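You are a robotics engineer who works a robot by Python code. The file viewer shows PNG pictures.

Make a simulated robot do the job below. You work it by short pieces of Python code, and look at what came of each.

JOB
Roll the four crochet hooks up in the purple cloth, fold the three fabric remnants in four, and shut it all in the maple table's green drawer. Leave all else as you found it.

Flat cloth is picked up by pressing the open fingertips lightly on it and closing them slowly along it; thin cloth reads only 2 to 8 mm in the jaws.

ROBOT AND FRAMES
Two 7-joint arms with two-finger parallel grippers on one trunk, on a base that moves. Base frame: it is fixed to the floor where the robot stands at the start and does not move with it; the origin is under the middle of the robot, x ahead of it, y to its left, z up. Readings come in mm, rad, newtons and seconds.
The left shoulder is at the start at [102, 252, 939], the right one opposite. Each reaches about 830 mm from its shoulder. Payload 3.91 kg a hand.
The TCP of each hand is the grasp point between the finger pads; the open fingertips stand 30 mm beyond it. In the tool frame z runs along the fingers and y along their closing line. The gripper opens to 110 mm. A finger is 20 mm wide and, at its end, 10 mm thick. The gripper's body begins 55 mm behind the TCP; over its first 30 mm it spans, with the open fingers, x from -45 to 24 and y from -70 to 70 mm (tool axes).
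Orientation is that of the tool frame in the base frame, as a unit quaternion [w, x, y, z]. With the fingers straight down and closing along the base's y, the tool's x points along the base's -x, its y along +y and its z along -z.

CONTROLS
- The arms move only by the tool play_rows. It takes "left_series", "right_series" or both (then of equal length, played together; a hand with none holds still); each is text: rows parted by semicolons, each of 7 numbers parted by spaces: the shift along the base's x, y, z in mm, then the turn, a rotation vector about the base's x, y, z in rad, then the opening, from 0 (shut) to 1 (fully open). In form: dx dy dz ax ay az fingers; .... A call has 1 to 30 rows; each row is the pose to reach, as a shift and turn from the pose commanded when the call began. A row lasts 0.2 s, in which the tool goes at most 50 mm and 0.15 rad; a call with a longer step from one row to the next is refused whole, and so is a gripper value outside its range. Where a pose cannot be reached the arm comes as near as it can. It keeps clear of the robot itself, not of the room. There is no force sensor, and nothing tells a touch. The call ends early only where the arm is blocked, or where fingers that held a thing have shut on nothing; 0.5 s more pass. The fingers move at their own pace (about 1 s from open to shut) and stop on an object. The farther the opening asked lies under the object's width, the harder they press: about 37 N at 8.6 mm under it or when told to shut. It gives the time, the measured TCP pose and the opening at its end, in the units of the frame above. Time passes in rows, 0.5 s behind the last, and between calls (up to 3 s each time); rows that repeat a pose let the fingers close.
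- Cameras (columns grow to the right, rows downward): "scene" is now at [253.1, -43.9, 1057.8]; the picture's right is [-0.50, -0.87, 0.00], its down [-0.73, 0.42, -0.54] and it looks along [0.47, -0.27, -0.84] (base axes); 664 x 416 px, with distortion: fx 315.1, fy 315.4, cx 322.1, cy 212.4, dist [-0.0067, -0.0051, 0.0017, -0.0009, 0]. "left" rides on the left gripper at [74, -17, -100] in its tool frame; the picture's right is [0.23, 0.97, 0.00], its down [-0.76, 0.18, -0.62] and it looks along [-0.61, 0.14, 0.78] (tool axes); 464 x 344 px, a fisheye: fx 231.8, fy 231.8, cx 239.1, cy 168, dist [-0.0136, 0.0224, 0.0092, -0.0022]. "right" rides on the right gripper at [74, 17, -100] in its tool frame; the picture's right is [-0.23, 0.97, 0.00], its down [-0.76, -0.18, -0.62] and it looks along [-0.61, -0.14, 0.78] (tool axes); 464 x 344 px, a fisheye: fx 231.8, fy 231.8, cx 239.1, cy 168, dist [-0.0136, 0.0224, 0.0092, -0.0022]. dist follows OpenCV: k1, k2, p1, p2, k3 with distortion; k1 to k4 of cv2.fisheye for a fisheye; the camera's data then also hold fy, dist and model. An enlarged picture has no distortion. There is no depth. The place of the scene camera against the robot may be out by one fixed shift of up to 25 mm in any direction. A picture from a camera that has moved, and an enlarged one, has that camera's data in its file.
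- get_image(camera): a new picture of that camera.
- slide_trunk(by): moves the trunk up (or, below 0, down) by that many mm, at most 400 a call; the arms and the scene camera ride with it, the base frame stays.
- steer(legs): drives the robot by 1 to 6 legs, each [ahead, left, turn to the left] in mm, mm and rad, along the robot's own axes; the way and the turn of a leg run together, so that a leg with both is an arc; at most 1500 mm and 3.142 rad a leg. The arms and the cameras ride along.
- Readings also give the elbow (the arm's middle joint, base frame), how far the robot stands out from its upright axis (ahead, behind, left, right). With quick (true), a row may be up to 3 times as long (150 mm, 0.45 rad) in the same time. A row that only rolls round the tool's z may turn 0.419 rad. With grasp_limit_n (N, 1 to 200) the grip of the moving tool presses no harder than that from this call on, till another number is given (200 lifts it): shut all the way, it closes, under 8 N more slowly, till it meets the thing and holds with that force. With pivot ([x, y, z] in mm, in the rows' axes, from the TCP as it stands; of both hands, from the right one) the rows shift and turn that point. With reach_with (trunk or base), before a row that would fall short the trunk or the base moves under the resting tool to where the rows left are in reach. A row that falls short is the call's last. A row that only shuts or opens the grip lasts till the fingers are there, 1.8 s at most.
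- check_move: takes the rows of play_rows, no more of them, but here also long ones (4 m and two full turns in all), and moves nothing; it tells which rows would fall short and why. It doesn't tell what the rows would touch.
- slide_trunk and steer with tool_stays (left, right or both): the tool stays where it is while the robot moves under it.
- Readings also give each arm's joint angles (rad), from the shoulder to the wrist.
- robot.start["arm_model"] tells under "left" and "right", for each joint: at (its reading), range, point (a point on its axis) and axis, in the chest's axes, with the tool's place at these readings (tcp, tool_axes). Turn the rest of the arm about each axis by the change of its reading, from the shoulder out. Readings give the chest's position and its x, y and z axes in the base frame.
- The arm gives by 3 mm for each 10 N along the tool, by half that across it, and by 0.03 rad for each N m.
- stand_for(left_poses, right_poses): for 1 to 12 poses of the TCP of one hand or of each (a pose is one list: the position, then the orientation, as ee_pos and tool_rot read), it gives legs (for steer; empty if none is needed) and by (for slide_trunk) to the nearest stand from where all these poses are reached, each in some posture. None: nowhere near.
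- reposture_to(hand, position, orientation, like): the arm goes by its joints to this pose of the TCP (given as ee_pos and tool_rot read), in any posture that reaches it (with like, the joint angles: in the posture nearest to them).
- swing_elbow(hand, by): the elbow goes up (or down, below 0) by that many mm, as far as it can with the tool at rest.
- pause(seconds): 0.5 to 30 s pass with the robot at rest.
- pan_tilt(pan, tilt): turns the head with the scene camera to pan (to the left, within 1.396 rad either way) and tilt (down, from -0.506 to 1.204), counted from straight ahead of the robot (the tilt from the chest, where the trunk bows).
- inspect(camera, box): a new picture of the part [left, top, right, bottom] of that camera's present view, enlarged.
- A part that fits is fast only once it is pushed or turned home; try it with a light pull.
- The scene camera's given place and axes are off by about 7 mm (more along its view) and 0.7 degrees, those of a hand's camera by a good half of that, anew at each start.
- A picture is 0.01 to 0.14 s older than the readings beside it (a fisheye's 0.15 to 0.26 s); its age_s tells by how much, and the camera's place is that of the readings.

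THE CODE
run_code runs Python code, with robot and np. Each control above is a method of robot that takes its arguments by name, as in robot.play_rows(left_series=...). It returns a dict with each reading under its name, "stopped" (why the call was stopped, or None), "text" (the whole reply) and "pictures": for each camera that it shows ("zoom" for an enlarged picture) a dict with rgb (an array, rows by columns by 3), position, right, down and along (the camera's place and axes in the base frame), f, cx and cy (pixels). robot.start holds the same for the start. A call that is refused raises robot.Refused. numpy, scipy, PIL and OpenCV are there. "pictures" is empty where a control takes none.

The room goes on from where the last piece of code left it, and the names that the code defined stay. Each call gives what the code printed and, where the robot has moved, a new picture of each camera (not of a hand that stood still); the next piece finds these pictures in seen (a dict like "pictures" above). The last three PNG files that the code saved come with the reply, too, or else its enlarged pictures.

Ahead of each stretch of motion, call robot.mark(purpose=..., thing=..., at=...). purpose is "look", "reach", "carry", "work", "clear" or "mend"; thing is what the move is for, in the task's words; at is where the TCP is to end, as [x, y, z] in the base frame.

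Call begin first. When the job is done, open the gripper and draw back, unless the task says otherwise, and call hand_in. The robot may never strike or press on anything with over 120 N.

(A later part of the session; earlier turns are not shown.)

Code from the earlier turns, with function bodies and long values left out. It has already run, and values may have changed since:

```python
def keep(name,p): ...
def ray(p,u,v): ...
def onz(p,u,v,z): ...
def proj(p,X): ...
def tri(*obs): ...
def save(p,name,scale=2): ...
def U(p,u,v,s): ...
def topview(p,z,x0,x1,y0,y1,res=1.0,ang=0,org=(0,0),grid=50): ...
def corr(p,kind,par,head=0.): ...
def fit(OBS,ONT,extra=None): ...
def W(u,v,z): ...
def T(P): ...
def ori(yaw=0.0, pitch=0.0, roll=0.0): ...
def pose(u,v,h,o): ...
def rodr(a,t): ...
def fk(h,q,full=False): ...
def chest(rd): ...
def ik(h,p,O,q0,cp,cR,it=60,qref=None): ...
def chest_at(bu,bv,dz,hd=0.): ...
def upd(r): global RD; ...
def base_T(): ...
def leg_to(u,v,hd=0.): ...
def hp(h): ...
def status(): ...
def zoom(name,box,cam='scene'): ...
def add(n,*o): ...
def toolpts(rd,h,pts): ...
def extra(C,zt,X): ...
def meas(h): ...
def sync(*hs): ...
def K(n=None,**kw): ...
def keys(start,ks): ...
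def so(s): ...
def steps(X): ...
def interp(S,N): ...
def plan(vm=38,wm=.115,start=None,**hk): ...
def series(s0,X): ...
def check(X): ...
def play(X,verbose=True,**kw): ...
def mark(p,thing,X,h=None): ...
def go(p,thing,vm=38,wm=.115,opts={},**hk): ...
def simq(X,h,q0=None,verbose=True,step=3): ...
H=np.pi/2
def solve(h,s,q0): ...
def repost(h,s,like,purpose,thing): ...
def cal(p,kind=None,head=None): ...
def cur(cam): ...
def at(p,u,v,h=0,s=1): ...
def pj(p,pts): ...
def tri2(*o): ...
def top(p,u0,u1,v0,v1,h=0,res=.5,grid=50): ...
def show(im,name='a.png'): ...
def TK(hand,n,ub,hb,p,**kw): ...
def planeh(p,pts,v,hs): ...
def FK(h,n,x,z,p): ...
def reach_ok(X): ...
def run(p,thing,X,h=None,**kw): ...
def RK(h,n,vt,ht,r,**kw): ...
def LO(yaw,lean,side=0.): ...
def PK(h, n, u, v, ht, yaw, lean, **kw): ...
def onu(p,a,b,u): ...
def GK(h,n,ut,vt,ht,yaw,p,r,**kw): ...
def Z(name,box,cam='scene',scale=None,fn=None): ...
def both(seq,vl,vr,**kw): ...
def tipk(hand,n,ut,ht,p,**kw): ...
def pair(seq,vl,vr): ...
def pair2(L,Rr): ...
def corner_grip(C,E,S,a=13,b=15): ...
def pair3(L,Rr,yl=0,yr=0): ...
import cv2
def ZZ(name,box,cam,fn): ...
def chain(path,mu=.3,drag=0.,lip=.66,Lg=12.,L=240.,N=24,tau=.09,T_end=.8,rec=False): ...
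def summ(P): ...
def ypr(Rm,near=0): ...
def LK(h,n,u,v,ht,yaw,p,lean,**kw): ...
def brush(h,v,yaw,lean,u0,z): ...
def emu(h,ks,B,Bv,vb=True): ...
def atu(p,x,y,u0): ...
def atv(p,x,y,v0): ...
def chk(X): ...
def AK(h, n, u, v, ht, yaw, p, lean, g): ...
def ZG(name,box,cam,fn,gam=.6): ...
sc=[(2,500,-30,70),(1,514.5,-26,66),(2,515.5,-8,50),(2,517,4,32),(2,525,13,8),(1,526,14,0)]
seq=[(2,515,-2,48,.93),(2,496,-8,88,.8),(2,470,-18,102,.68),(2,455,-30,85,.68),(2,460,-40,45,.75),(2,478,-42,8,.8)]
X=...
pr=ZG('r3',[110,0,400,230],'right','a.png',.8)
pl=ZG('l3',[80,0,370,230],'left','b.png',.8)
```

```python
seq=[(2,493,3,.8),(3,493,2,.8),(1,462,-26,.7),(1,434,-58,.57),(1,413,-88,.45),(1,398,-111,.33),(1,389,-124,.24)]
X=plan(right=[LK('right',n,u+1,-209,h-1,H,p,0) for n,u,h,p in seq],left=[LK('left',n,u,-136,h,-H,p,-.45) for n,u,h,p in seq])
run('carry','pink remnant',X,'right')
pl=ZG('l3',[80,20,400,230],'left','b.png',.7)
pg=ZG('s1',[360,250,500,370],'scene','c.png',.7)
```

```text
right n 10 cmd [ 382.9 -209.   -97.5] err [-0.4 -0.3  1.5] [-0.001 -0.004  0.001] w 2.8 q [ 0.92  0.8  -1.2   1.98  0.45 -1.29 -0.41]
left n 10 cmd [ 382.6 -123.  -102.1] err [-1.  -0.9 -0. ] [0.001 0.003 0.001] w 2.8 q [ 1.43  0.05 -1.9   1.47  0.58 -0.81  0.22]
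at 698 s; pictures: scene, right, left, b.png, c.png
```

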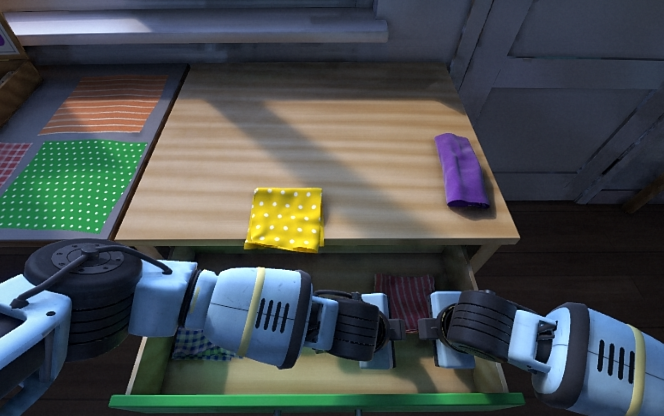

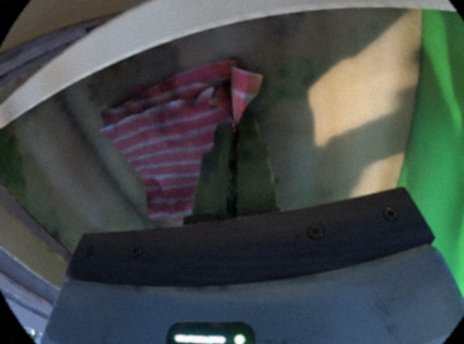

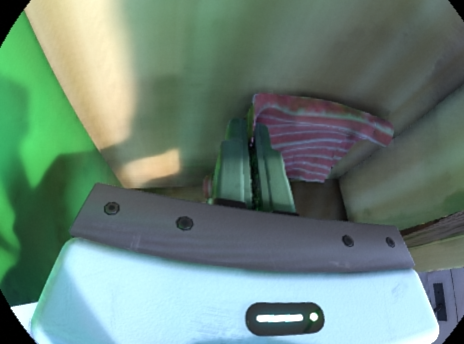

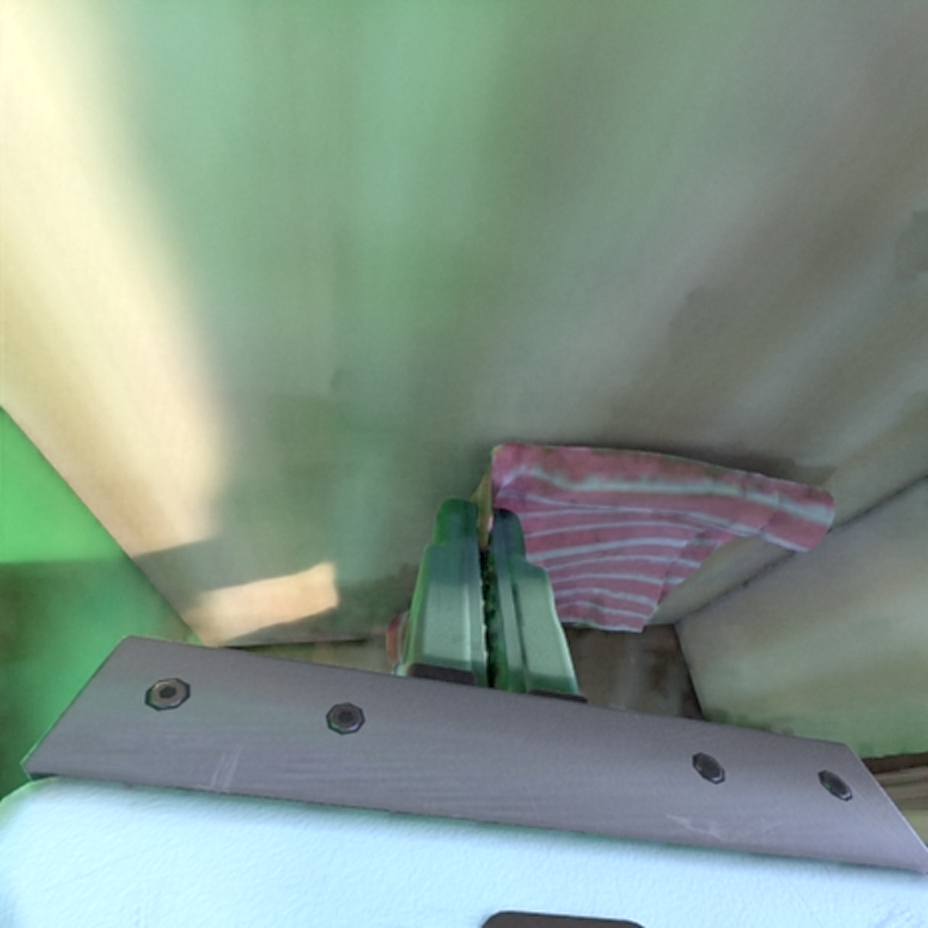

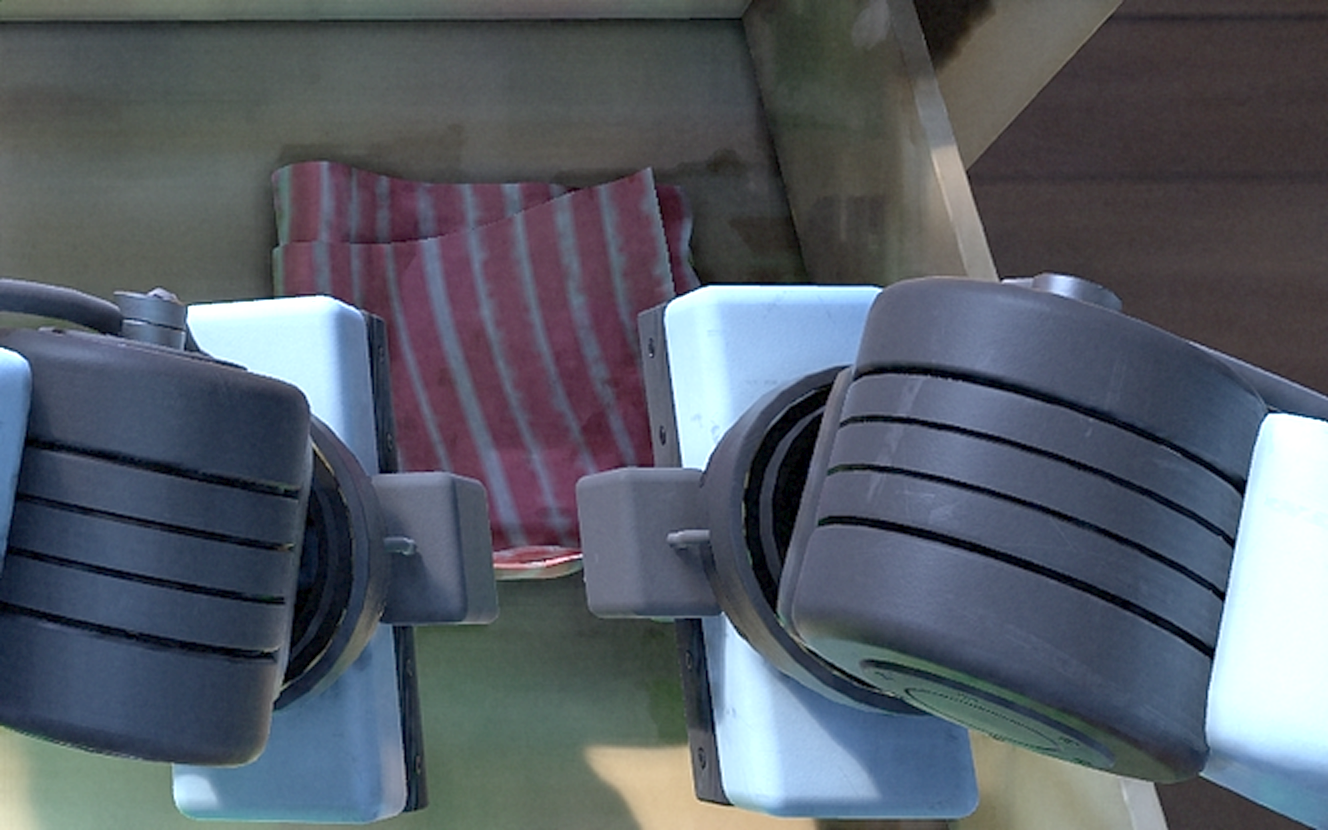

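```python
seq=[(2,386,-124,.2,26),(2,374,-126,.08,26),(2,378,-95,.08,26),(3,405,-5,.2,30),(2,430,35,.25,44)]
X=plan(right=[LK('right',n,u+1,-209+(0,0,0,4,0)[i],h-1,H,p,0,g=g) for i,(n,u,h,p,g) in enumerate(seq)],
       left=[LK('left',n,u,-136+(0,0,4,50,130)[i],h,-H,p+(0,0,0,.1,.35)[i],(-.45,-.45,-.45,-.35,-.2)[i],g=g) for i,(n,u,h,p,g) in enumerate(seq)])
run('clear','pink remnant',X,'right')
pr=ZG('r3',[200,0,420,190],'right','a.png',.7)
pl=ZG('l3',[60,80,260,240],'left','b.png',.7)
pg=ZG('s1',[355,255,480,360],'scene','c.png',.7)
```

```text
right n 12 cmd [ 423.6 -209.    61.5] err [-1.2 -0.3 -0.6] [-0.003 -0.006 -0.005] w 43.8 q [ 1.17  0.85 -1.06  2.23  0.77 -1.63 -0.41]
left n 12 cmd [413.4  -0.   55. ] err [-0.5 -0.2 -1.1] [-0.004 -0.001 -0.005] w 43.6 q [ 1.8   0.29 -1.96  2.12  0.45 -1.38  0.44]
at 701 s; pictures: scene, right, left, a.png, b.png, c.png
```

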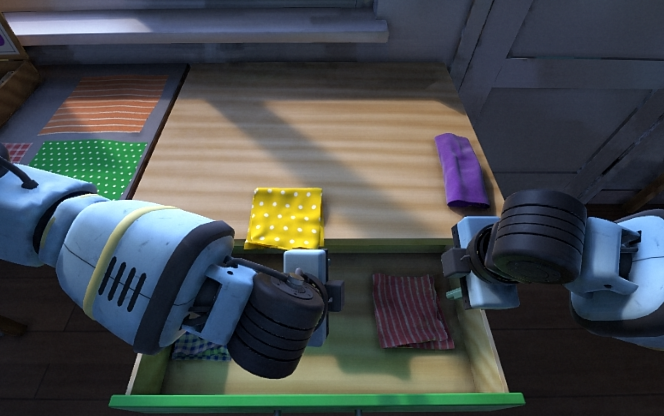

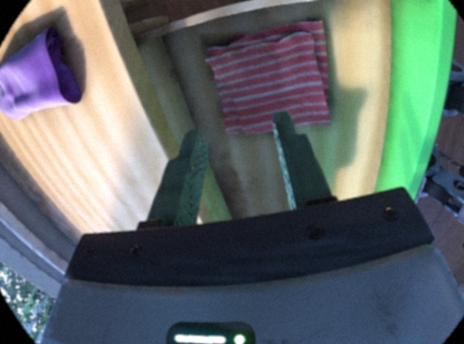

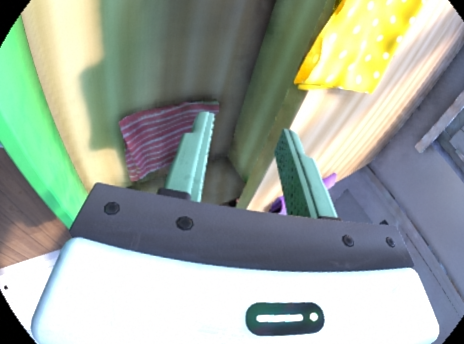

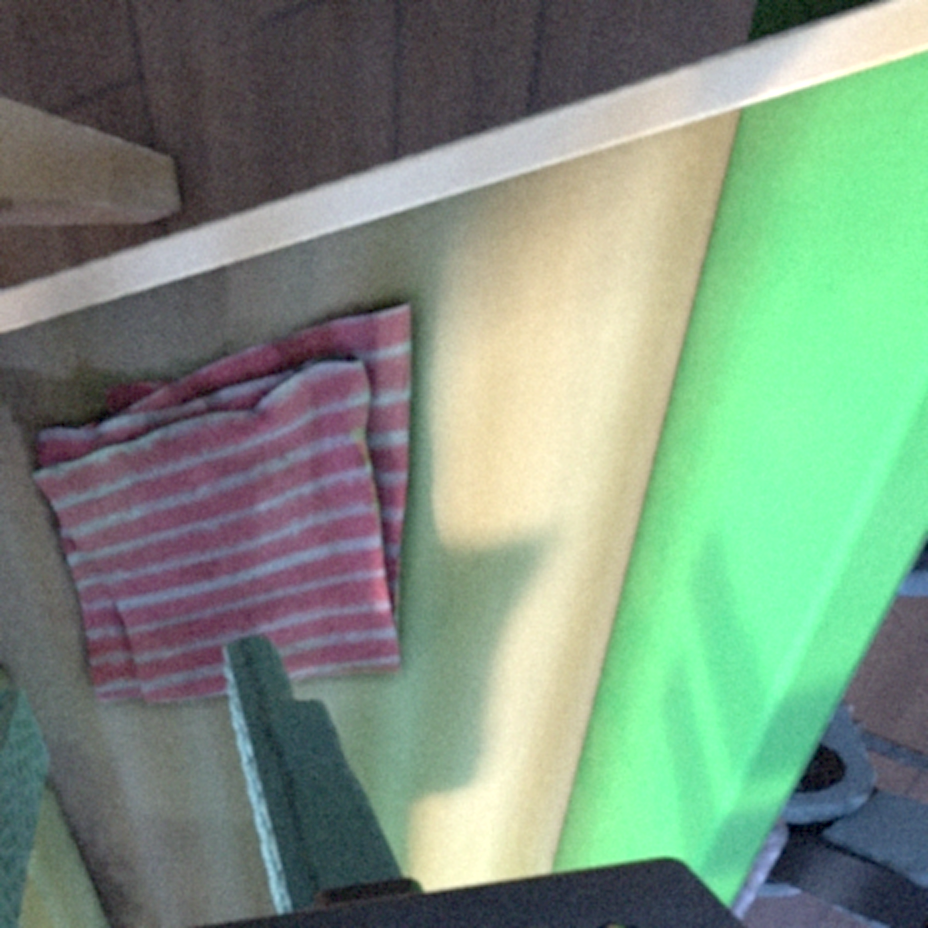

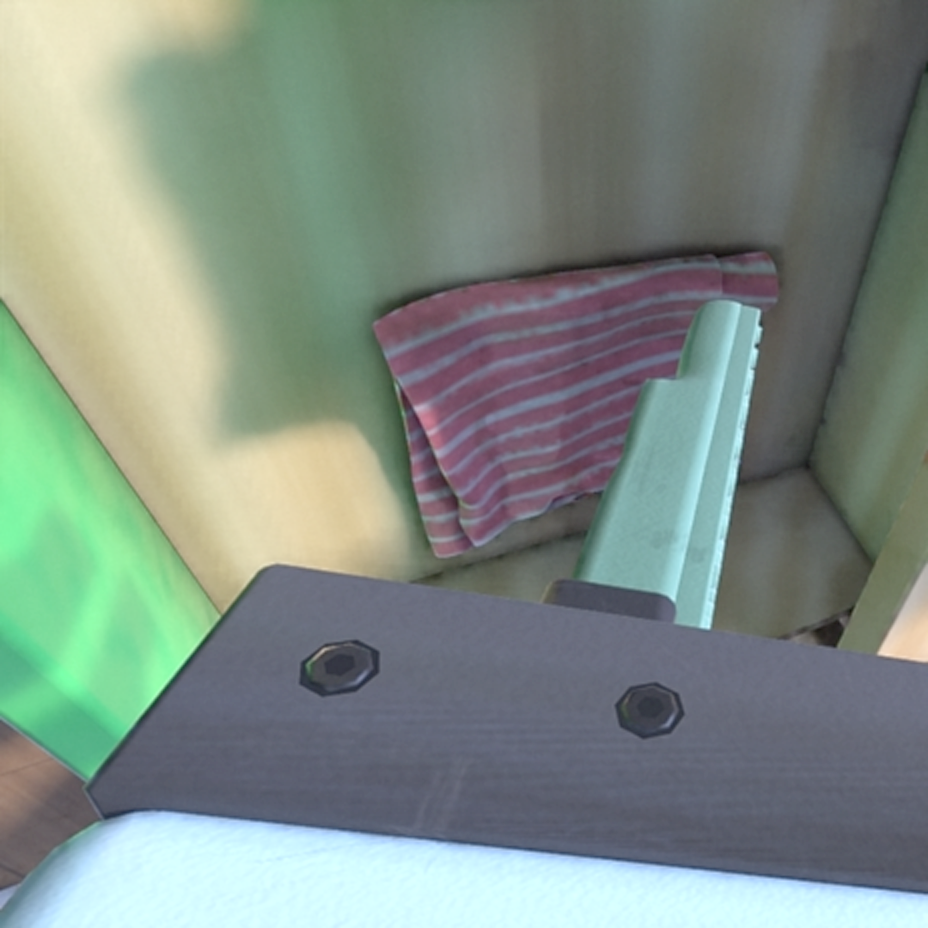

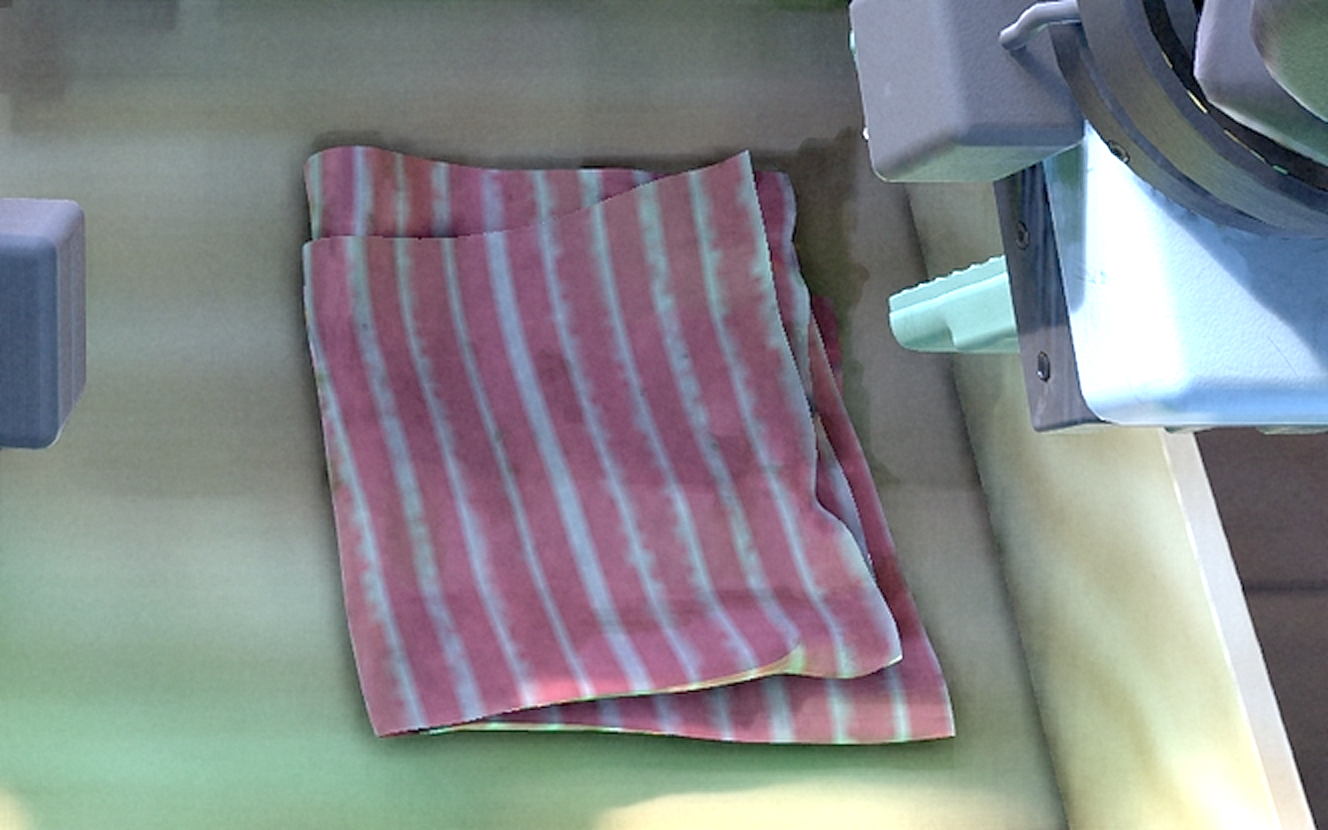

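```python
print([at(pg,x/2,y/2,-136) for x,y in [(749,152),(793,172),(836,303),(955,737),(378,737),(310,160),(305,243)]])
pr2=ZG('r4',[190,15,270,85],'right','a.png',.8)
pg2=ZG('s2',[410,262,460,312],'scene','c.png',.8)
```

```text
[array([ 512.6, -235.4, -136. ]), array([ 506.7, -246.2, -136. ]), array([ 469.4, -249.8, -136. ]), array([ 361.3, -254.6, -136. ]), array([ 361.7, -116.3, -136. ]), array([ 510.7, -114.3, -136. ]), array([ 486.6, -110.7, -136. ])]
at 701 s; pictures: a.png, c.png
```

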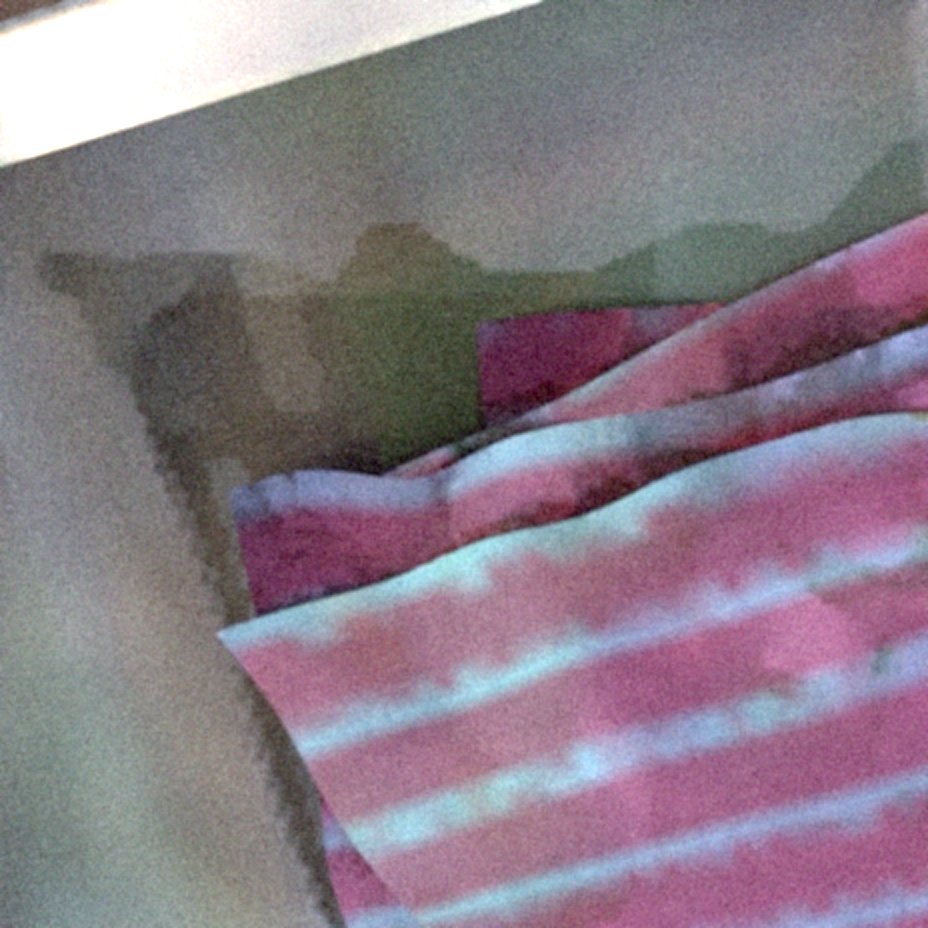

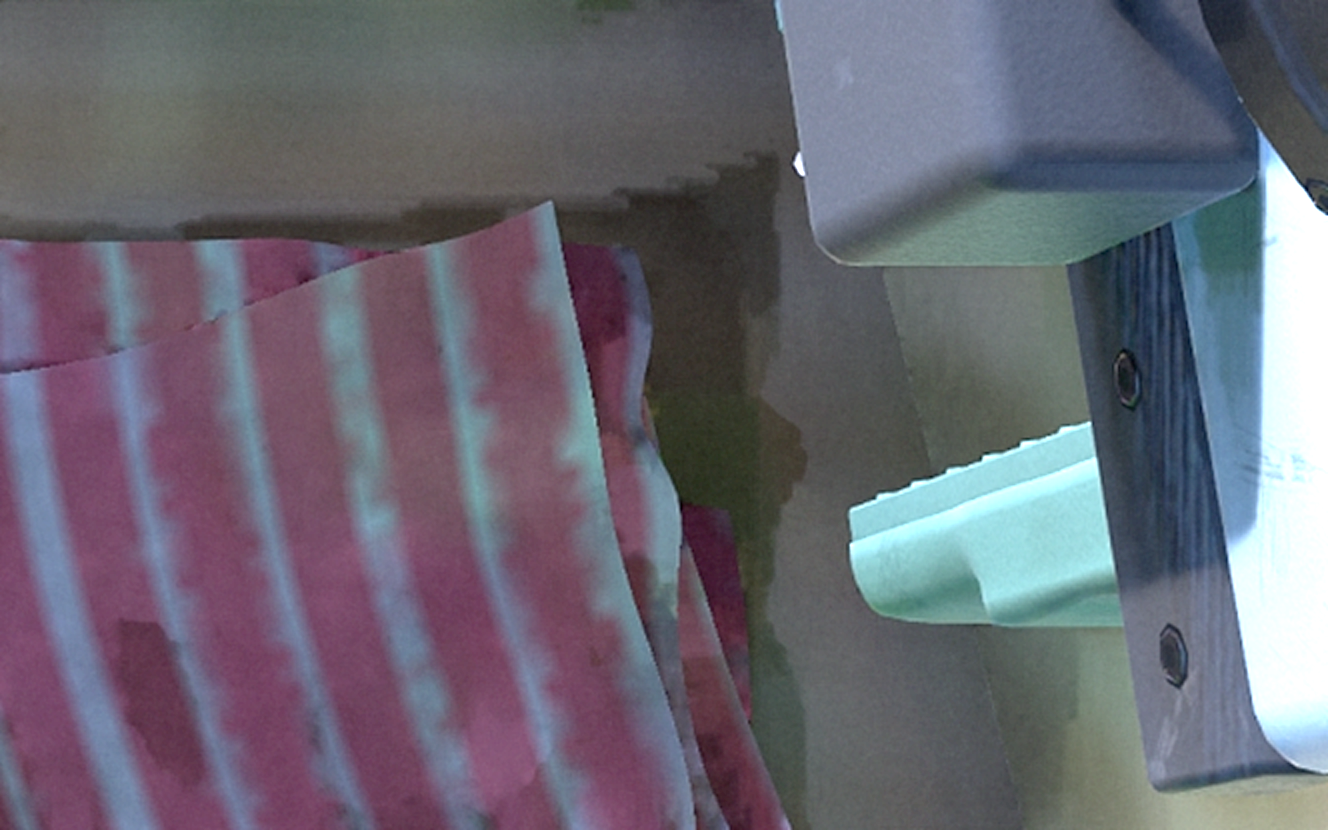

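```python
for n,(x,y,h) in dict(lowC=(480,323,0.5),lowE=(600,309,.5),lowE2=(725,303,.5),lowIn=(484,425,.5),third1=(560,402,3),third2=(925,215,3),third0=(390,472,3),sec0=(233,492,5),sec1=(300,470,6),sec2=(520,432,7),top=(218,634,7)).items(): print(n,at(pr2,x/2,y/2,-139.6+h))
print('wall',[at(pr,x/2,y/2,-41) for x,y in [(0,330),(740,110)]])
```

```text
lowC [ 471.4 -253.7 -139.1]
lowE [ 457.4 -252.  -139.1]
lowE2 [ 443.4 -249.6 -139.1]
lowIn [ 473.7 -243.8 -139.1]
third1 [ 463.4 -244.5 -136.6]
third2 [ 420.4 -253.  -136.6]
third0 [ 485.5 -241.8 -136.6]
sec0 [ 504.7 -243.9 -134.6]
sec1 [ 495.2 -244.6 -133.6]
sec2 [ 467.6 -243.1 -132.6]
top [ 511.2 -229.8 -132.6]
wall [array([ 465.6, -279.9,  -41. ]), array([ 313.2, -277.9,  -41. ])]
at 701 s; pictures: none, as the robot has not moved
```

```python
Y=H-.06
X=plan(right=[LK('right',3,428,-245,-40,Y,.03,-.22,g=68),LK('right',3,427,-255,-124,Y,-.006,-.25)])
run('reach','pink remnant corner',X,'right')
pr2=ZG('r4',[120,70,330,200],'right','a.png',.8)
pg2=ZG('s2',[400,262,480,340],'scene','c.png',.8)
```

```text
right n 6 cmd [ 427.2 -247.6  -96.5] err [-1.4 -0.7 -1.2] [ 0.003 -0.005 -0.004] w 67.6 q [ 1.1   0.67 -1.22  1.7   0.67 -1.58 -0.53]
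at 702 s; pictures: scene, right, a.png, c.png
```

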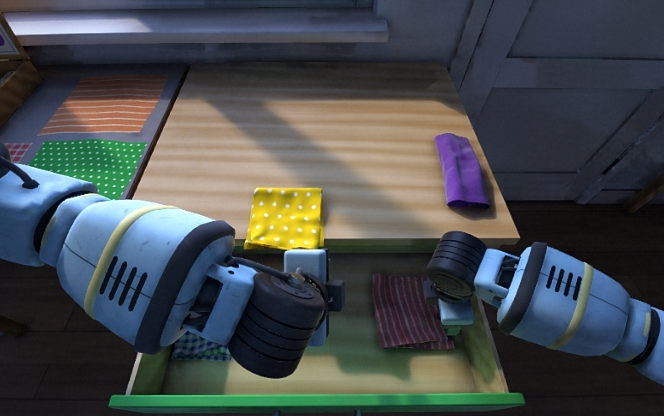

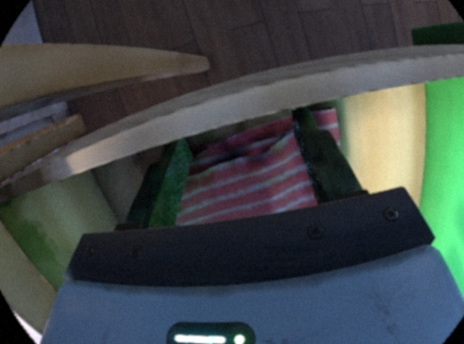

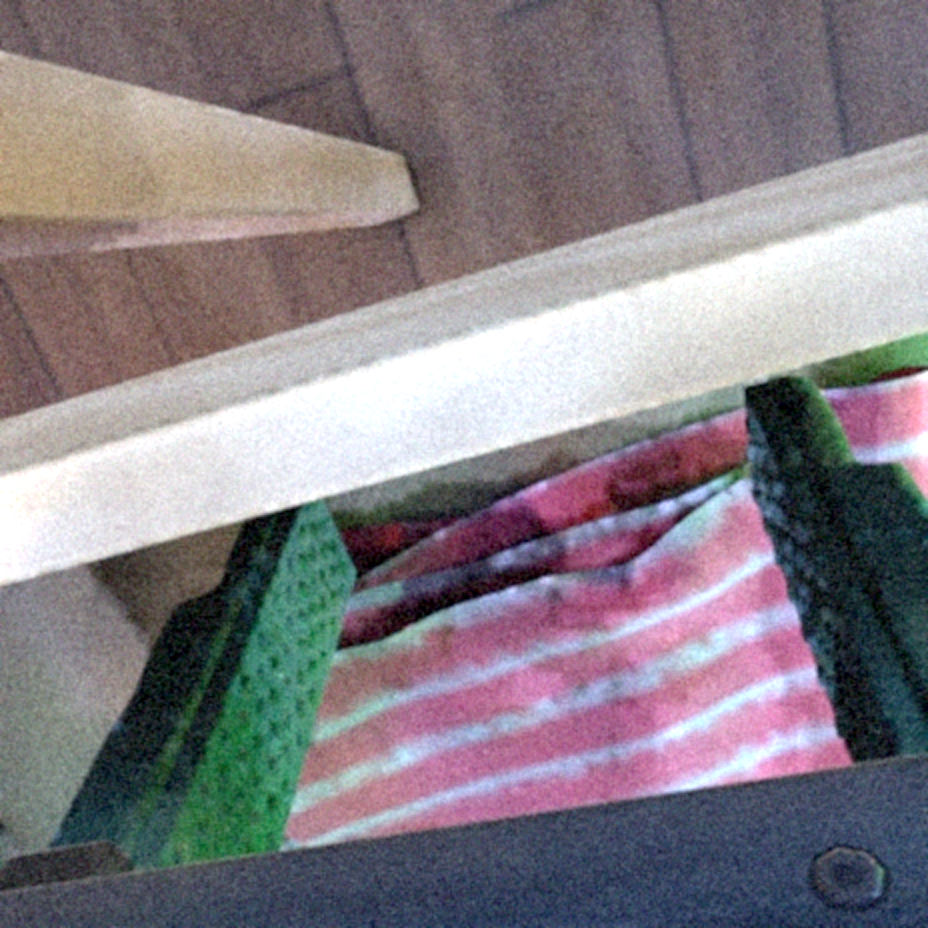

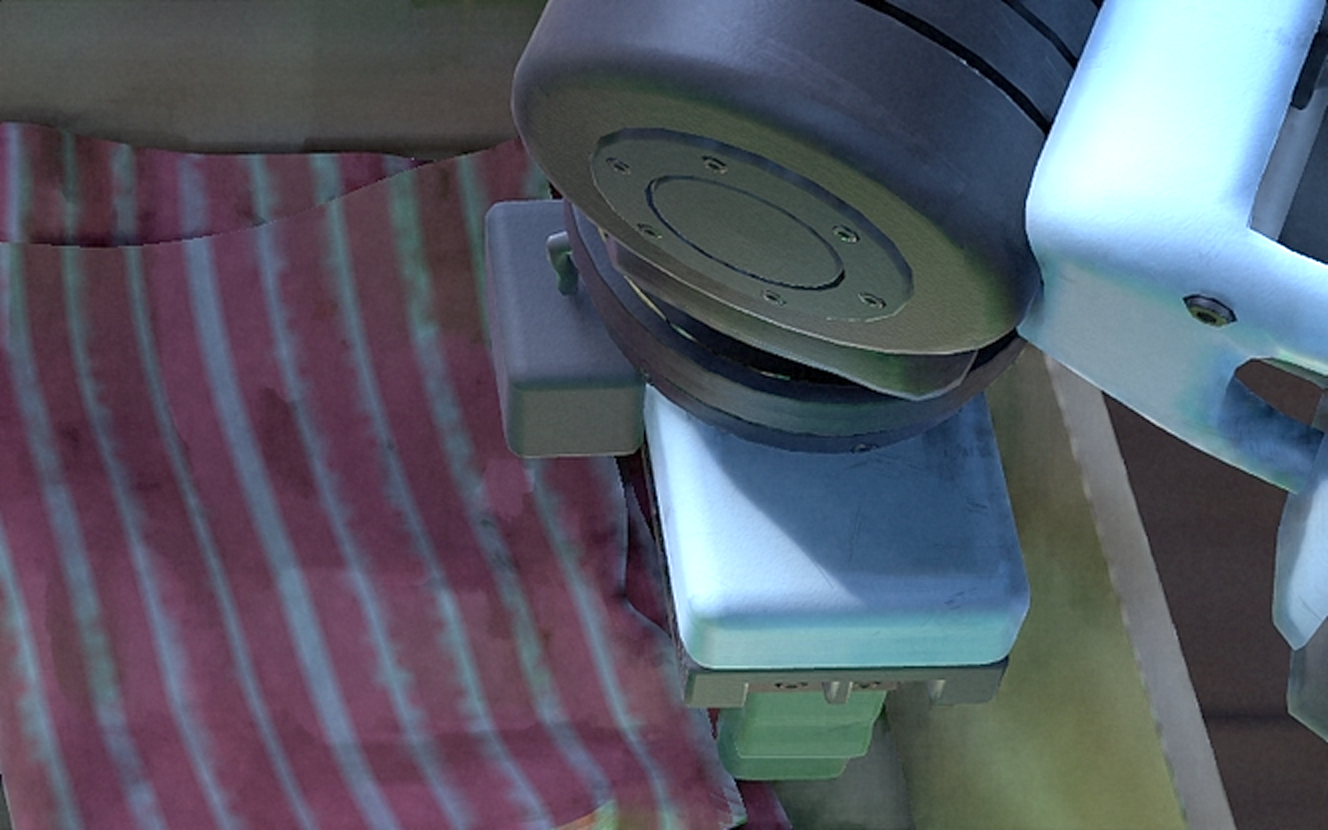

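```python
for n,(x,y,h) in dict(low=(345,530,.5),low2=(455,519,.5),third=(360,580,3),sec=(350,600,6),tipIn=(355,575,11),tipOut=(322,500,15)).items(): print(n,at(pr2,x/2,y/2,-139.6+h))
```

```text
low [ 462.  -254.1 -139.1]
low2 [ 442.  -250.7 -139.1]
third [ 461.9 -245.  -136.6]
sec [ 463.9 -242.8 -133.6]
tipIn [ 459.3 -248.6 -128.6]
tipOut [ 458.3 -263.3 -124.6]
at 702 s; pictures: none, as the robot has not moved
```

```python
X=plan(right=[LK('right',2,428,-253.5,-138,Y,-.008,-.25),K(1),LK('right',5,442,-253,-138,Y+.03,-.008,-.25,g=96),K(1)])
run('work','pink remnant corner',X,'right')
X=plan(right=[LK('right',2,440,-254,-105,Y+.03,0,-.25),LK('right',3,432,-225,15,H-.1,.05,-.08,g=90)])
run('clear','pink remnant corner',X,'right')
pr2=ZG('r4',[150,0,350,150],'right','a.png',.8)
pg=ZG('s1',[355,255,480,360],'scene','c.png',.7)
```

```text
right n 9 cmd [ 442.2 -245.6 -110.5] err [-2.   0.6  3.5] [ 0.005 -0.015  0.001] w 96.0 q [ 1.12  0.63 -1.22  1.61  0.69 -1.56 -0.6 ]
right n 6 cmd [ 430.5 -222.6   43.3] err [-1.4  0.   0. ] [ 0.004 -0.    -0.001] w 89.6 q [ 1.2   0.78 -1.04  2.06  0.91 -1.75 -0.41]
at 706 s; pictures: scene, right, a.png, c.png
```

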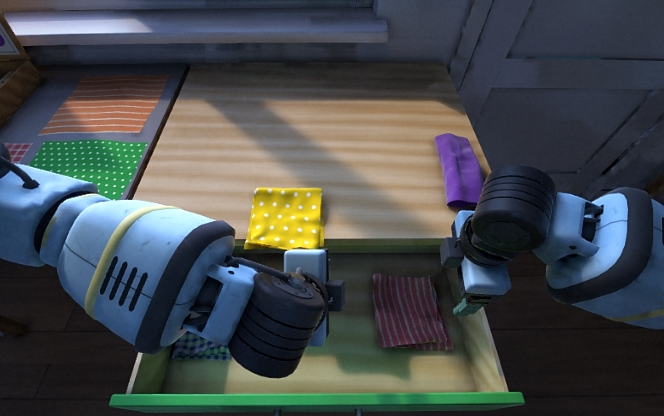

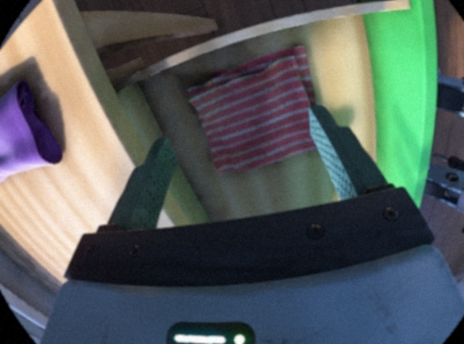

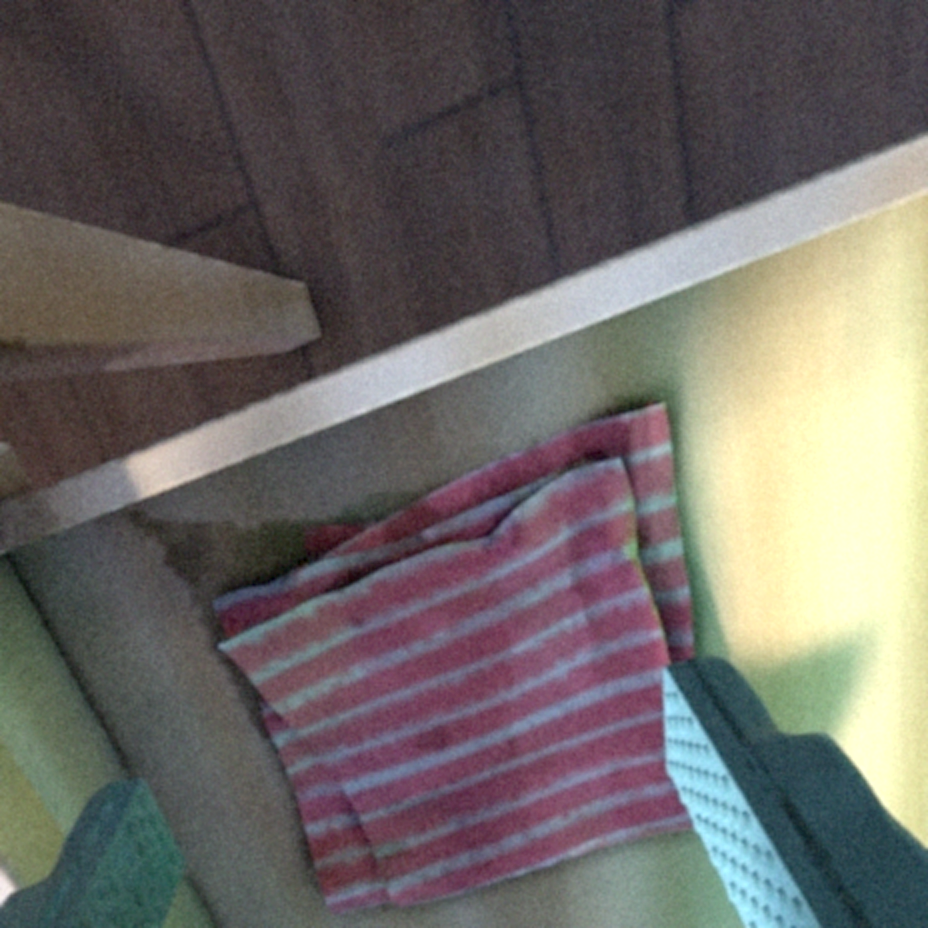

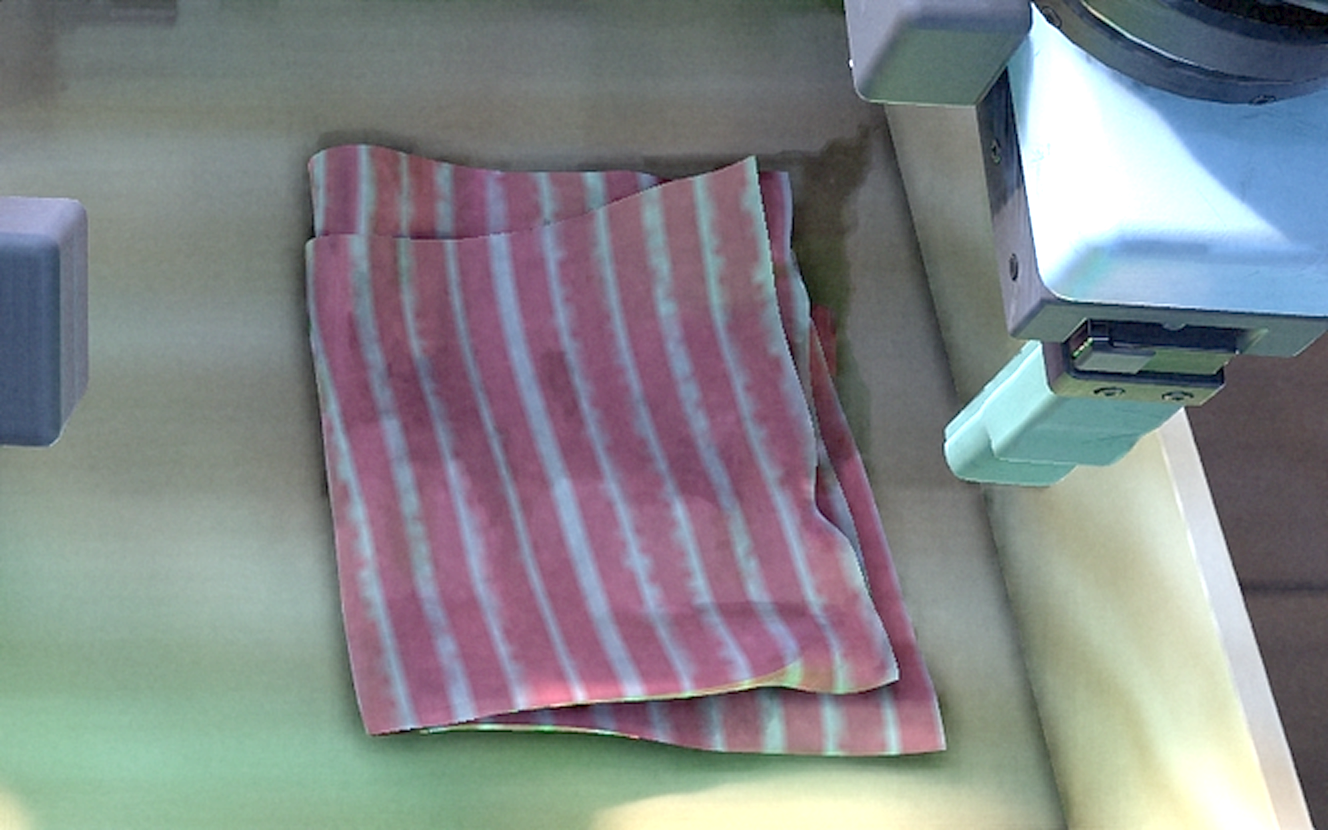

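```python
import inspect as _i
status()
r=robot.get_image(camera='scene')
from PIL import Image
Image.fromarray(r['pictures']['scene']['rgb']).resize((1328,832),Image.LANCZOS).save('s.png')
```

```text
t 705.9 stopped None base [10.496  2.685  0.007] chest [55.3, -21.0, 1124.6] out [480.0, 300.0, 390.0, 540.0]
left [412.9  -0.5  53.9] yaw,pitch,roll [-1.711  0.583 -0.245] w 43.6 q [1.798, 0.29, -1.957, 2.114, 0.456, -1.384, 0.438] elb [ 388.  324. 1016.]
right [ 429.1 -222.6   43.3] yaw,pitch,roll [ 1.47   0.05  -0.081] w 89.6 q [1.199, 0.782, -1.042, 2.061, 0.906, -1.752, -0.407] elb [ 252. -465.  930.]
at 706 s; pictures: s.png
```

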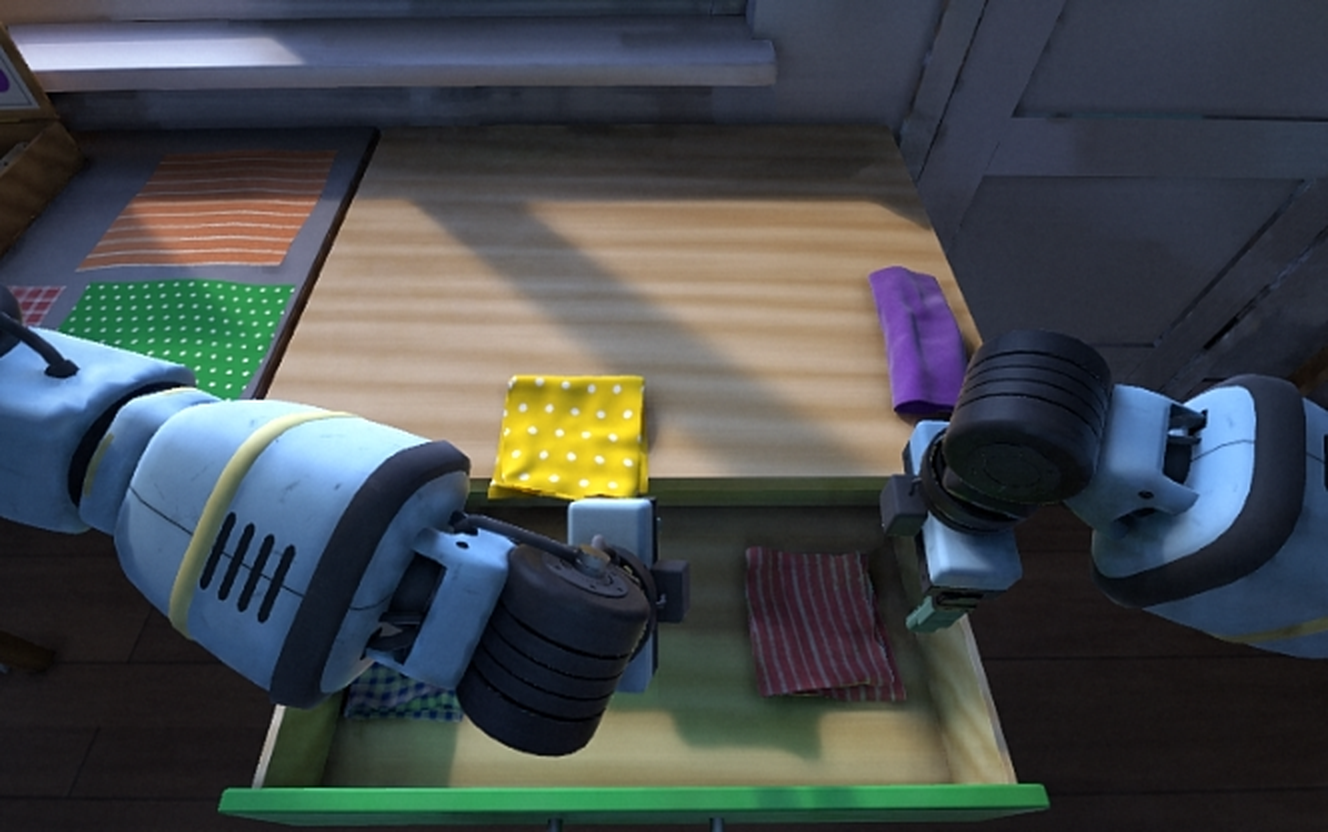

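```python
p1=ZZ('roll',[410,115,520,225],'scene','a.png')
p2=ZG('pink',[360,255,470,365],'scene','b.png',.7)
pr=cur('right'); show(cv2.resize(pr['rgb'],None,fx=2,fy=2,interpolation=cv2.INTER_CUBIC),'c.png')
print(p1['rgb'].shape,p2['rgb'].shape)
```

```text
(415, 664, 3) (415, 664, 3)
at 706 s; pictures: a.png, b.png, c.png
```

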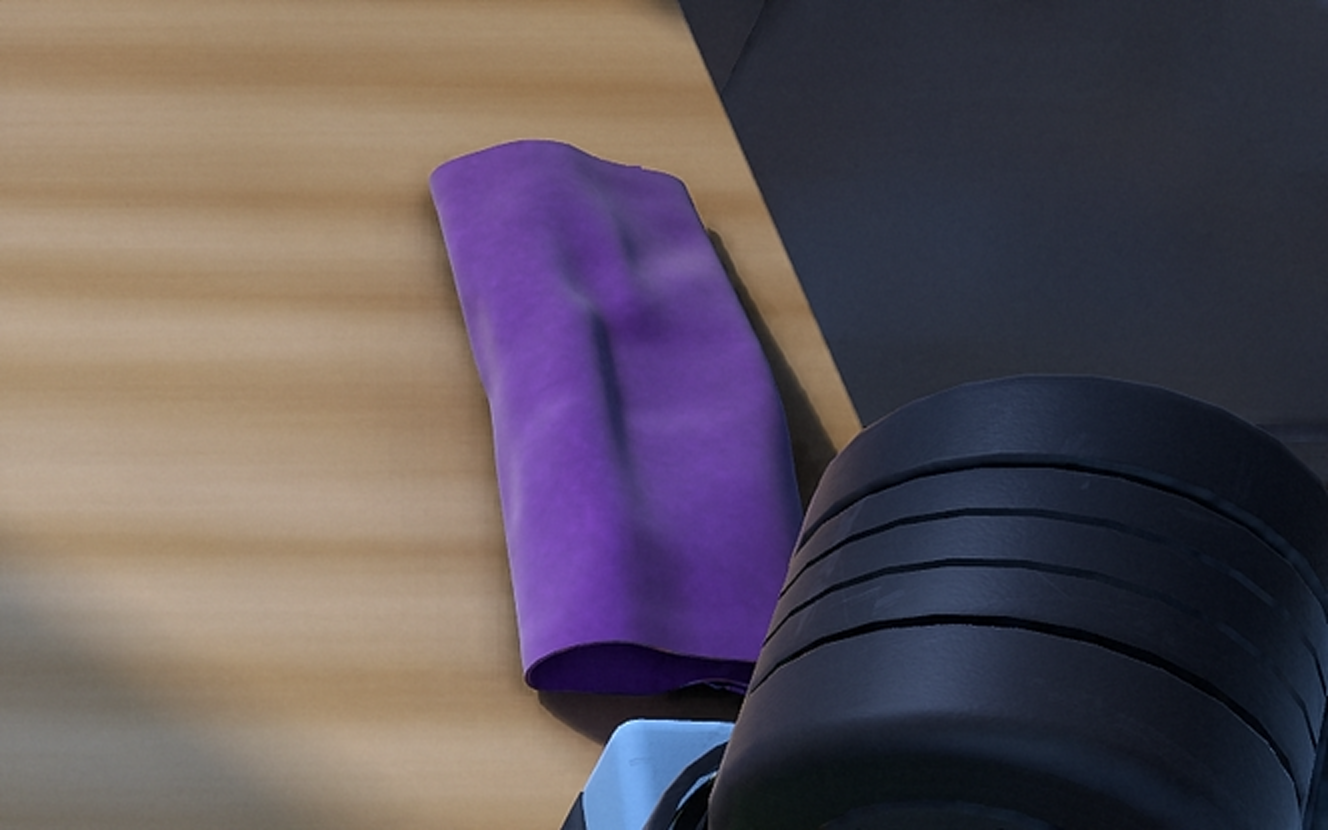

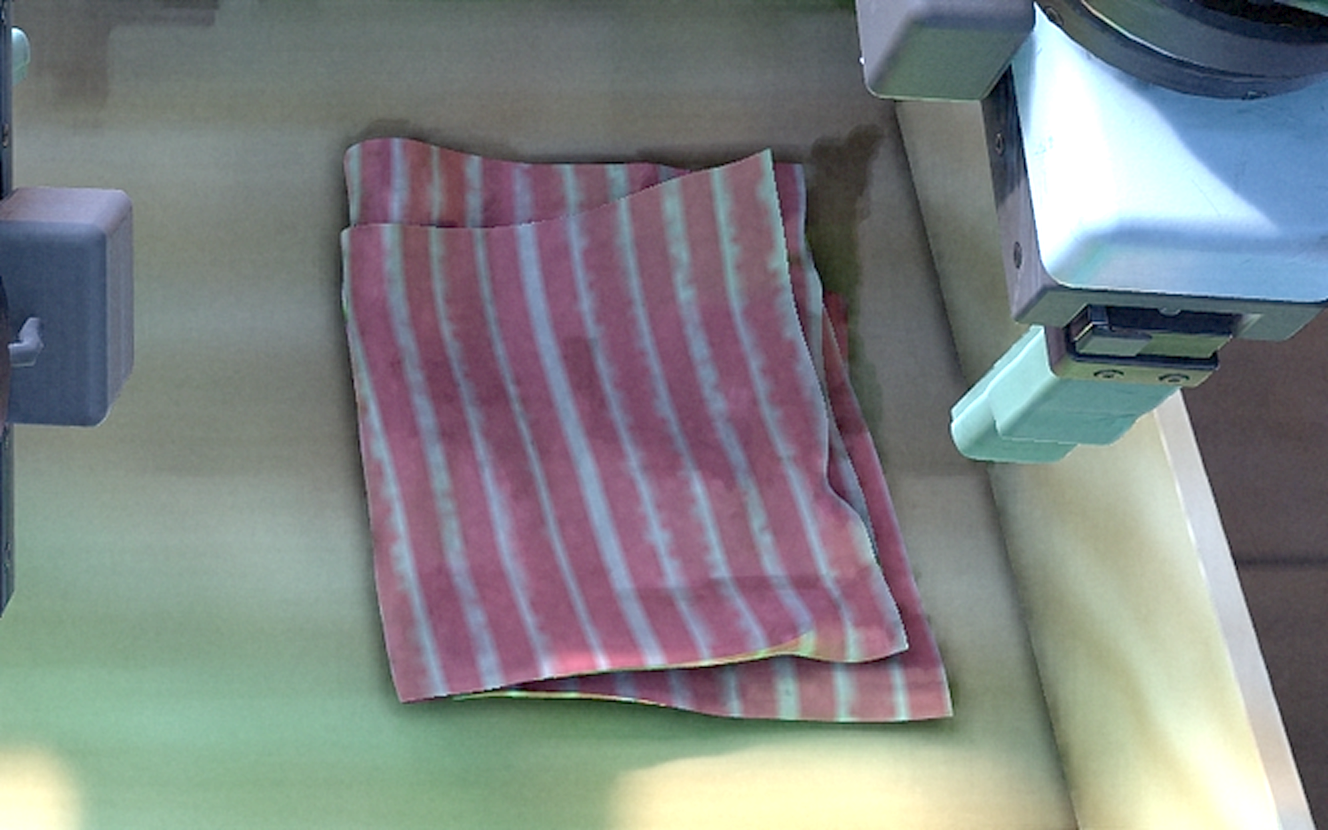

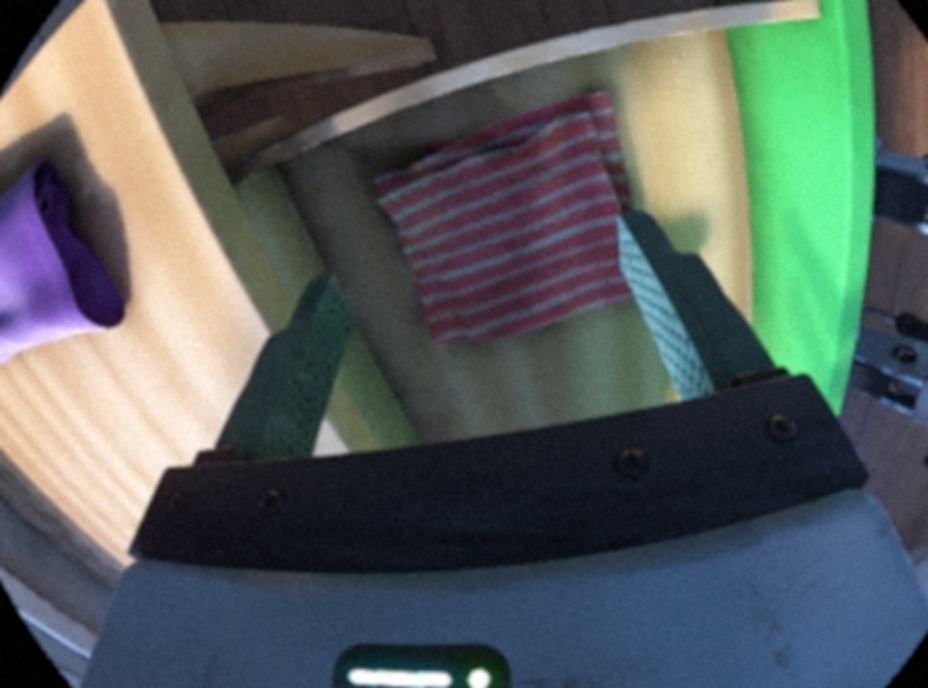

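```python
p3=ZG('pk2',[180,35,320,125],'right','a.png',.7)
p4=ZG('pk3',[418,268,458,330],'scene','b.png',.7)
hf=-138
for nm,(x,y) in dict(top=(770,150),third=(803,165),low=(843,295),lownear=(950,715),topnear=(905,650),nl=(400,700),fl=(350,145),fltop=(342,230)).items():
    print(nm,at(p2,x/2,y/2,-136))
for nm,(x,y,h) in dict(fl=(432,180,8),fr=(685,185,8),ml=(490,400,8),mr=(780,400,8),nl=(527,680,8),nr=(800,520,8),n2=(750,690,0)).items():
    print(nm,at(p1,x/2,y/2,h))
```

```text
top [ 511.1 -236.9 -136. ]
third [ 506.4 -245.4 -136. ]
low [ 467.7 -248.4 -136. ]
lownear [ 358.5 -251.3 -136. ]
topnear [ 374.  -243.7 -136. ]
nl [ 362.5 -113.9 -136. ]
fl [ 513.  -116.1 -136. ]
fltop [ 487.2 -111.3 -136. ]
fl [ 784.6 -264.7    8. ]
fr [ 781.9 -341.8    8. ]
ml [ 692.  -261.7    8. ]
mr [ 691.6 -344.2    8. ]
nl [ 592.3 -248.9    8. ]
nr [ 646.7 -336.3    8. ]
n2 [ 594.8 -310.8   -0. ]
at 706 s; pictures: a.png, b.png
```

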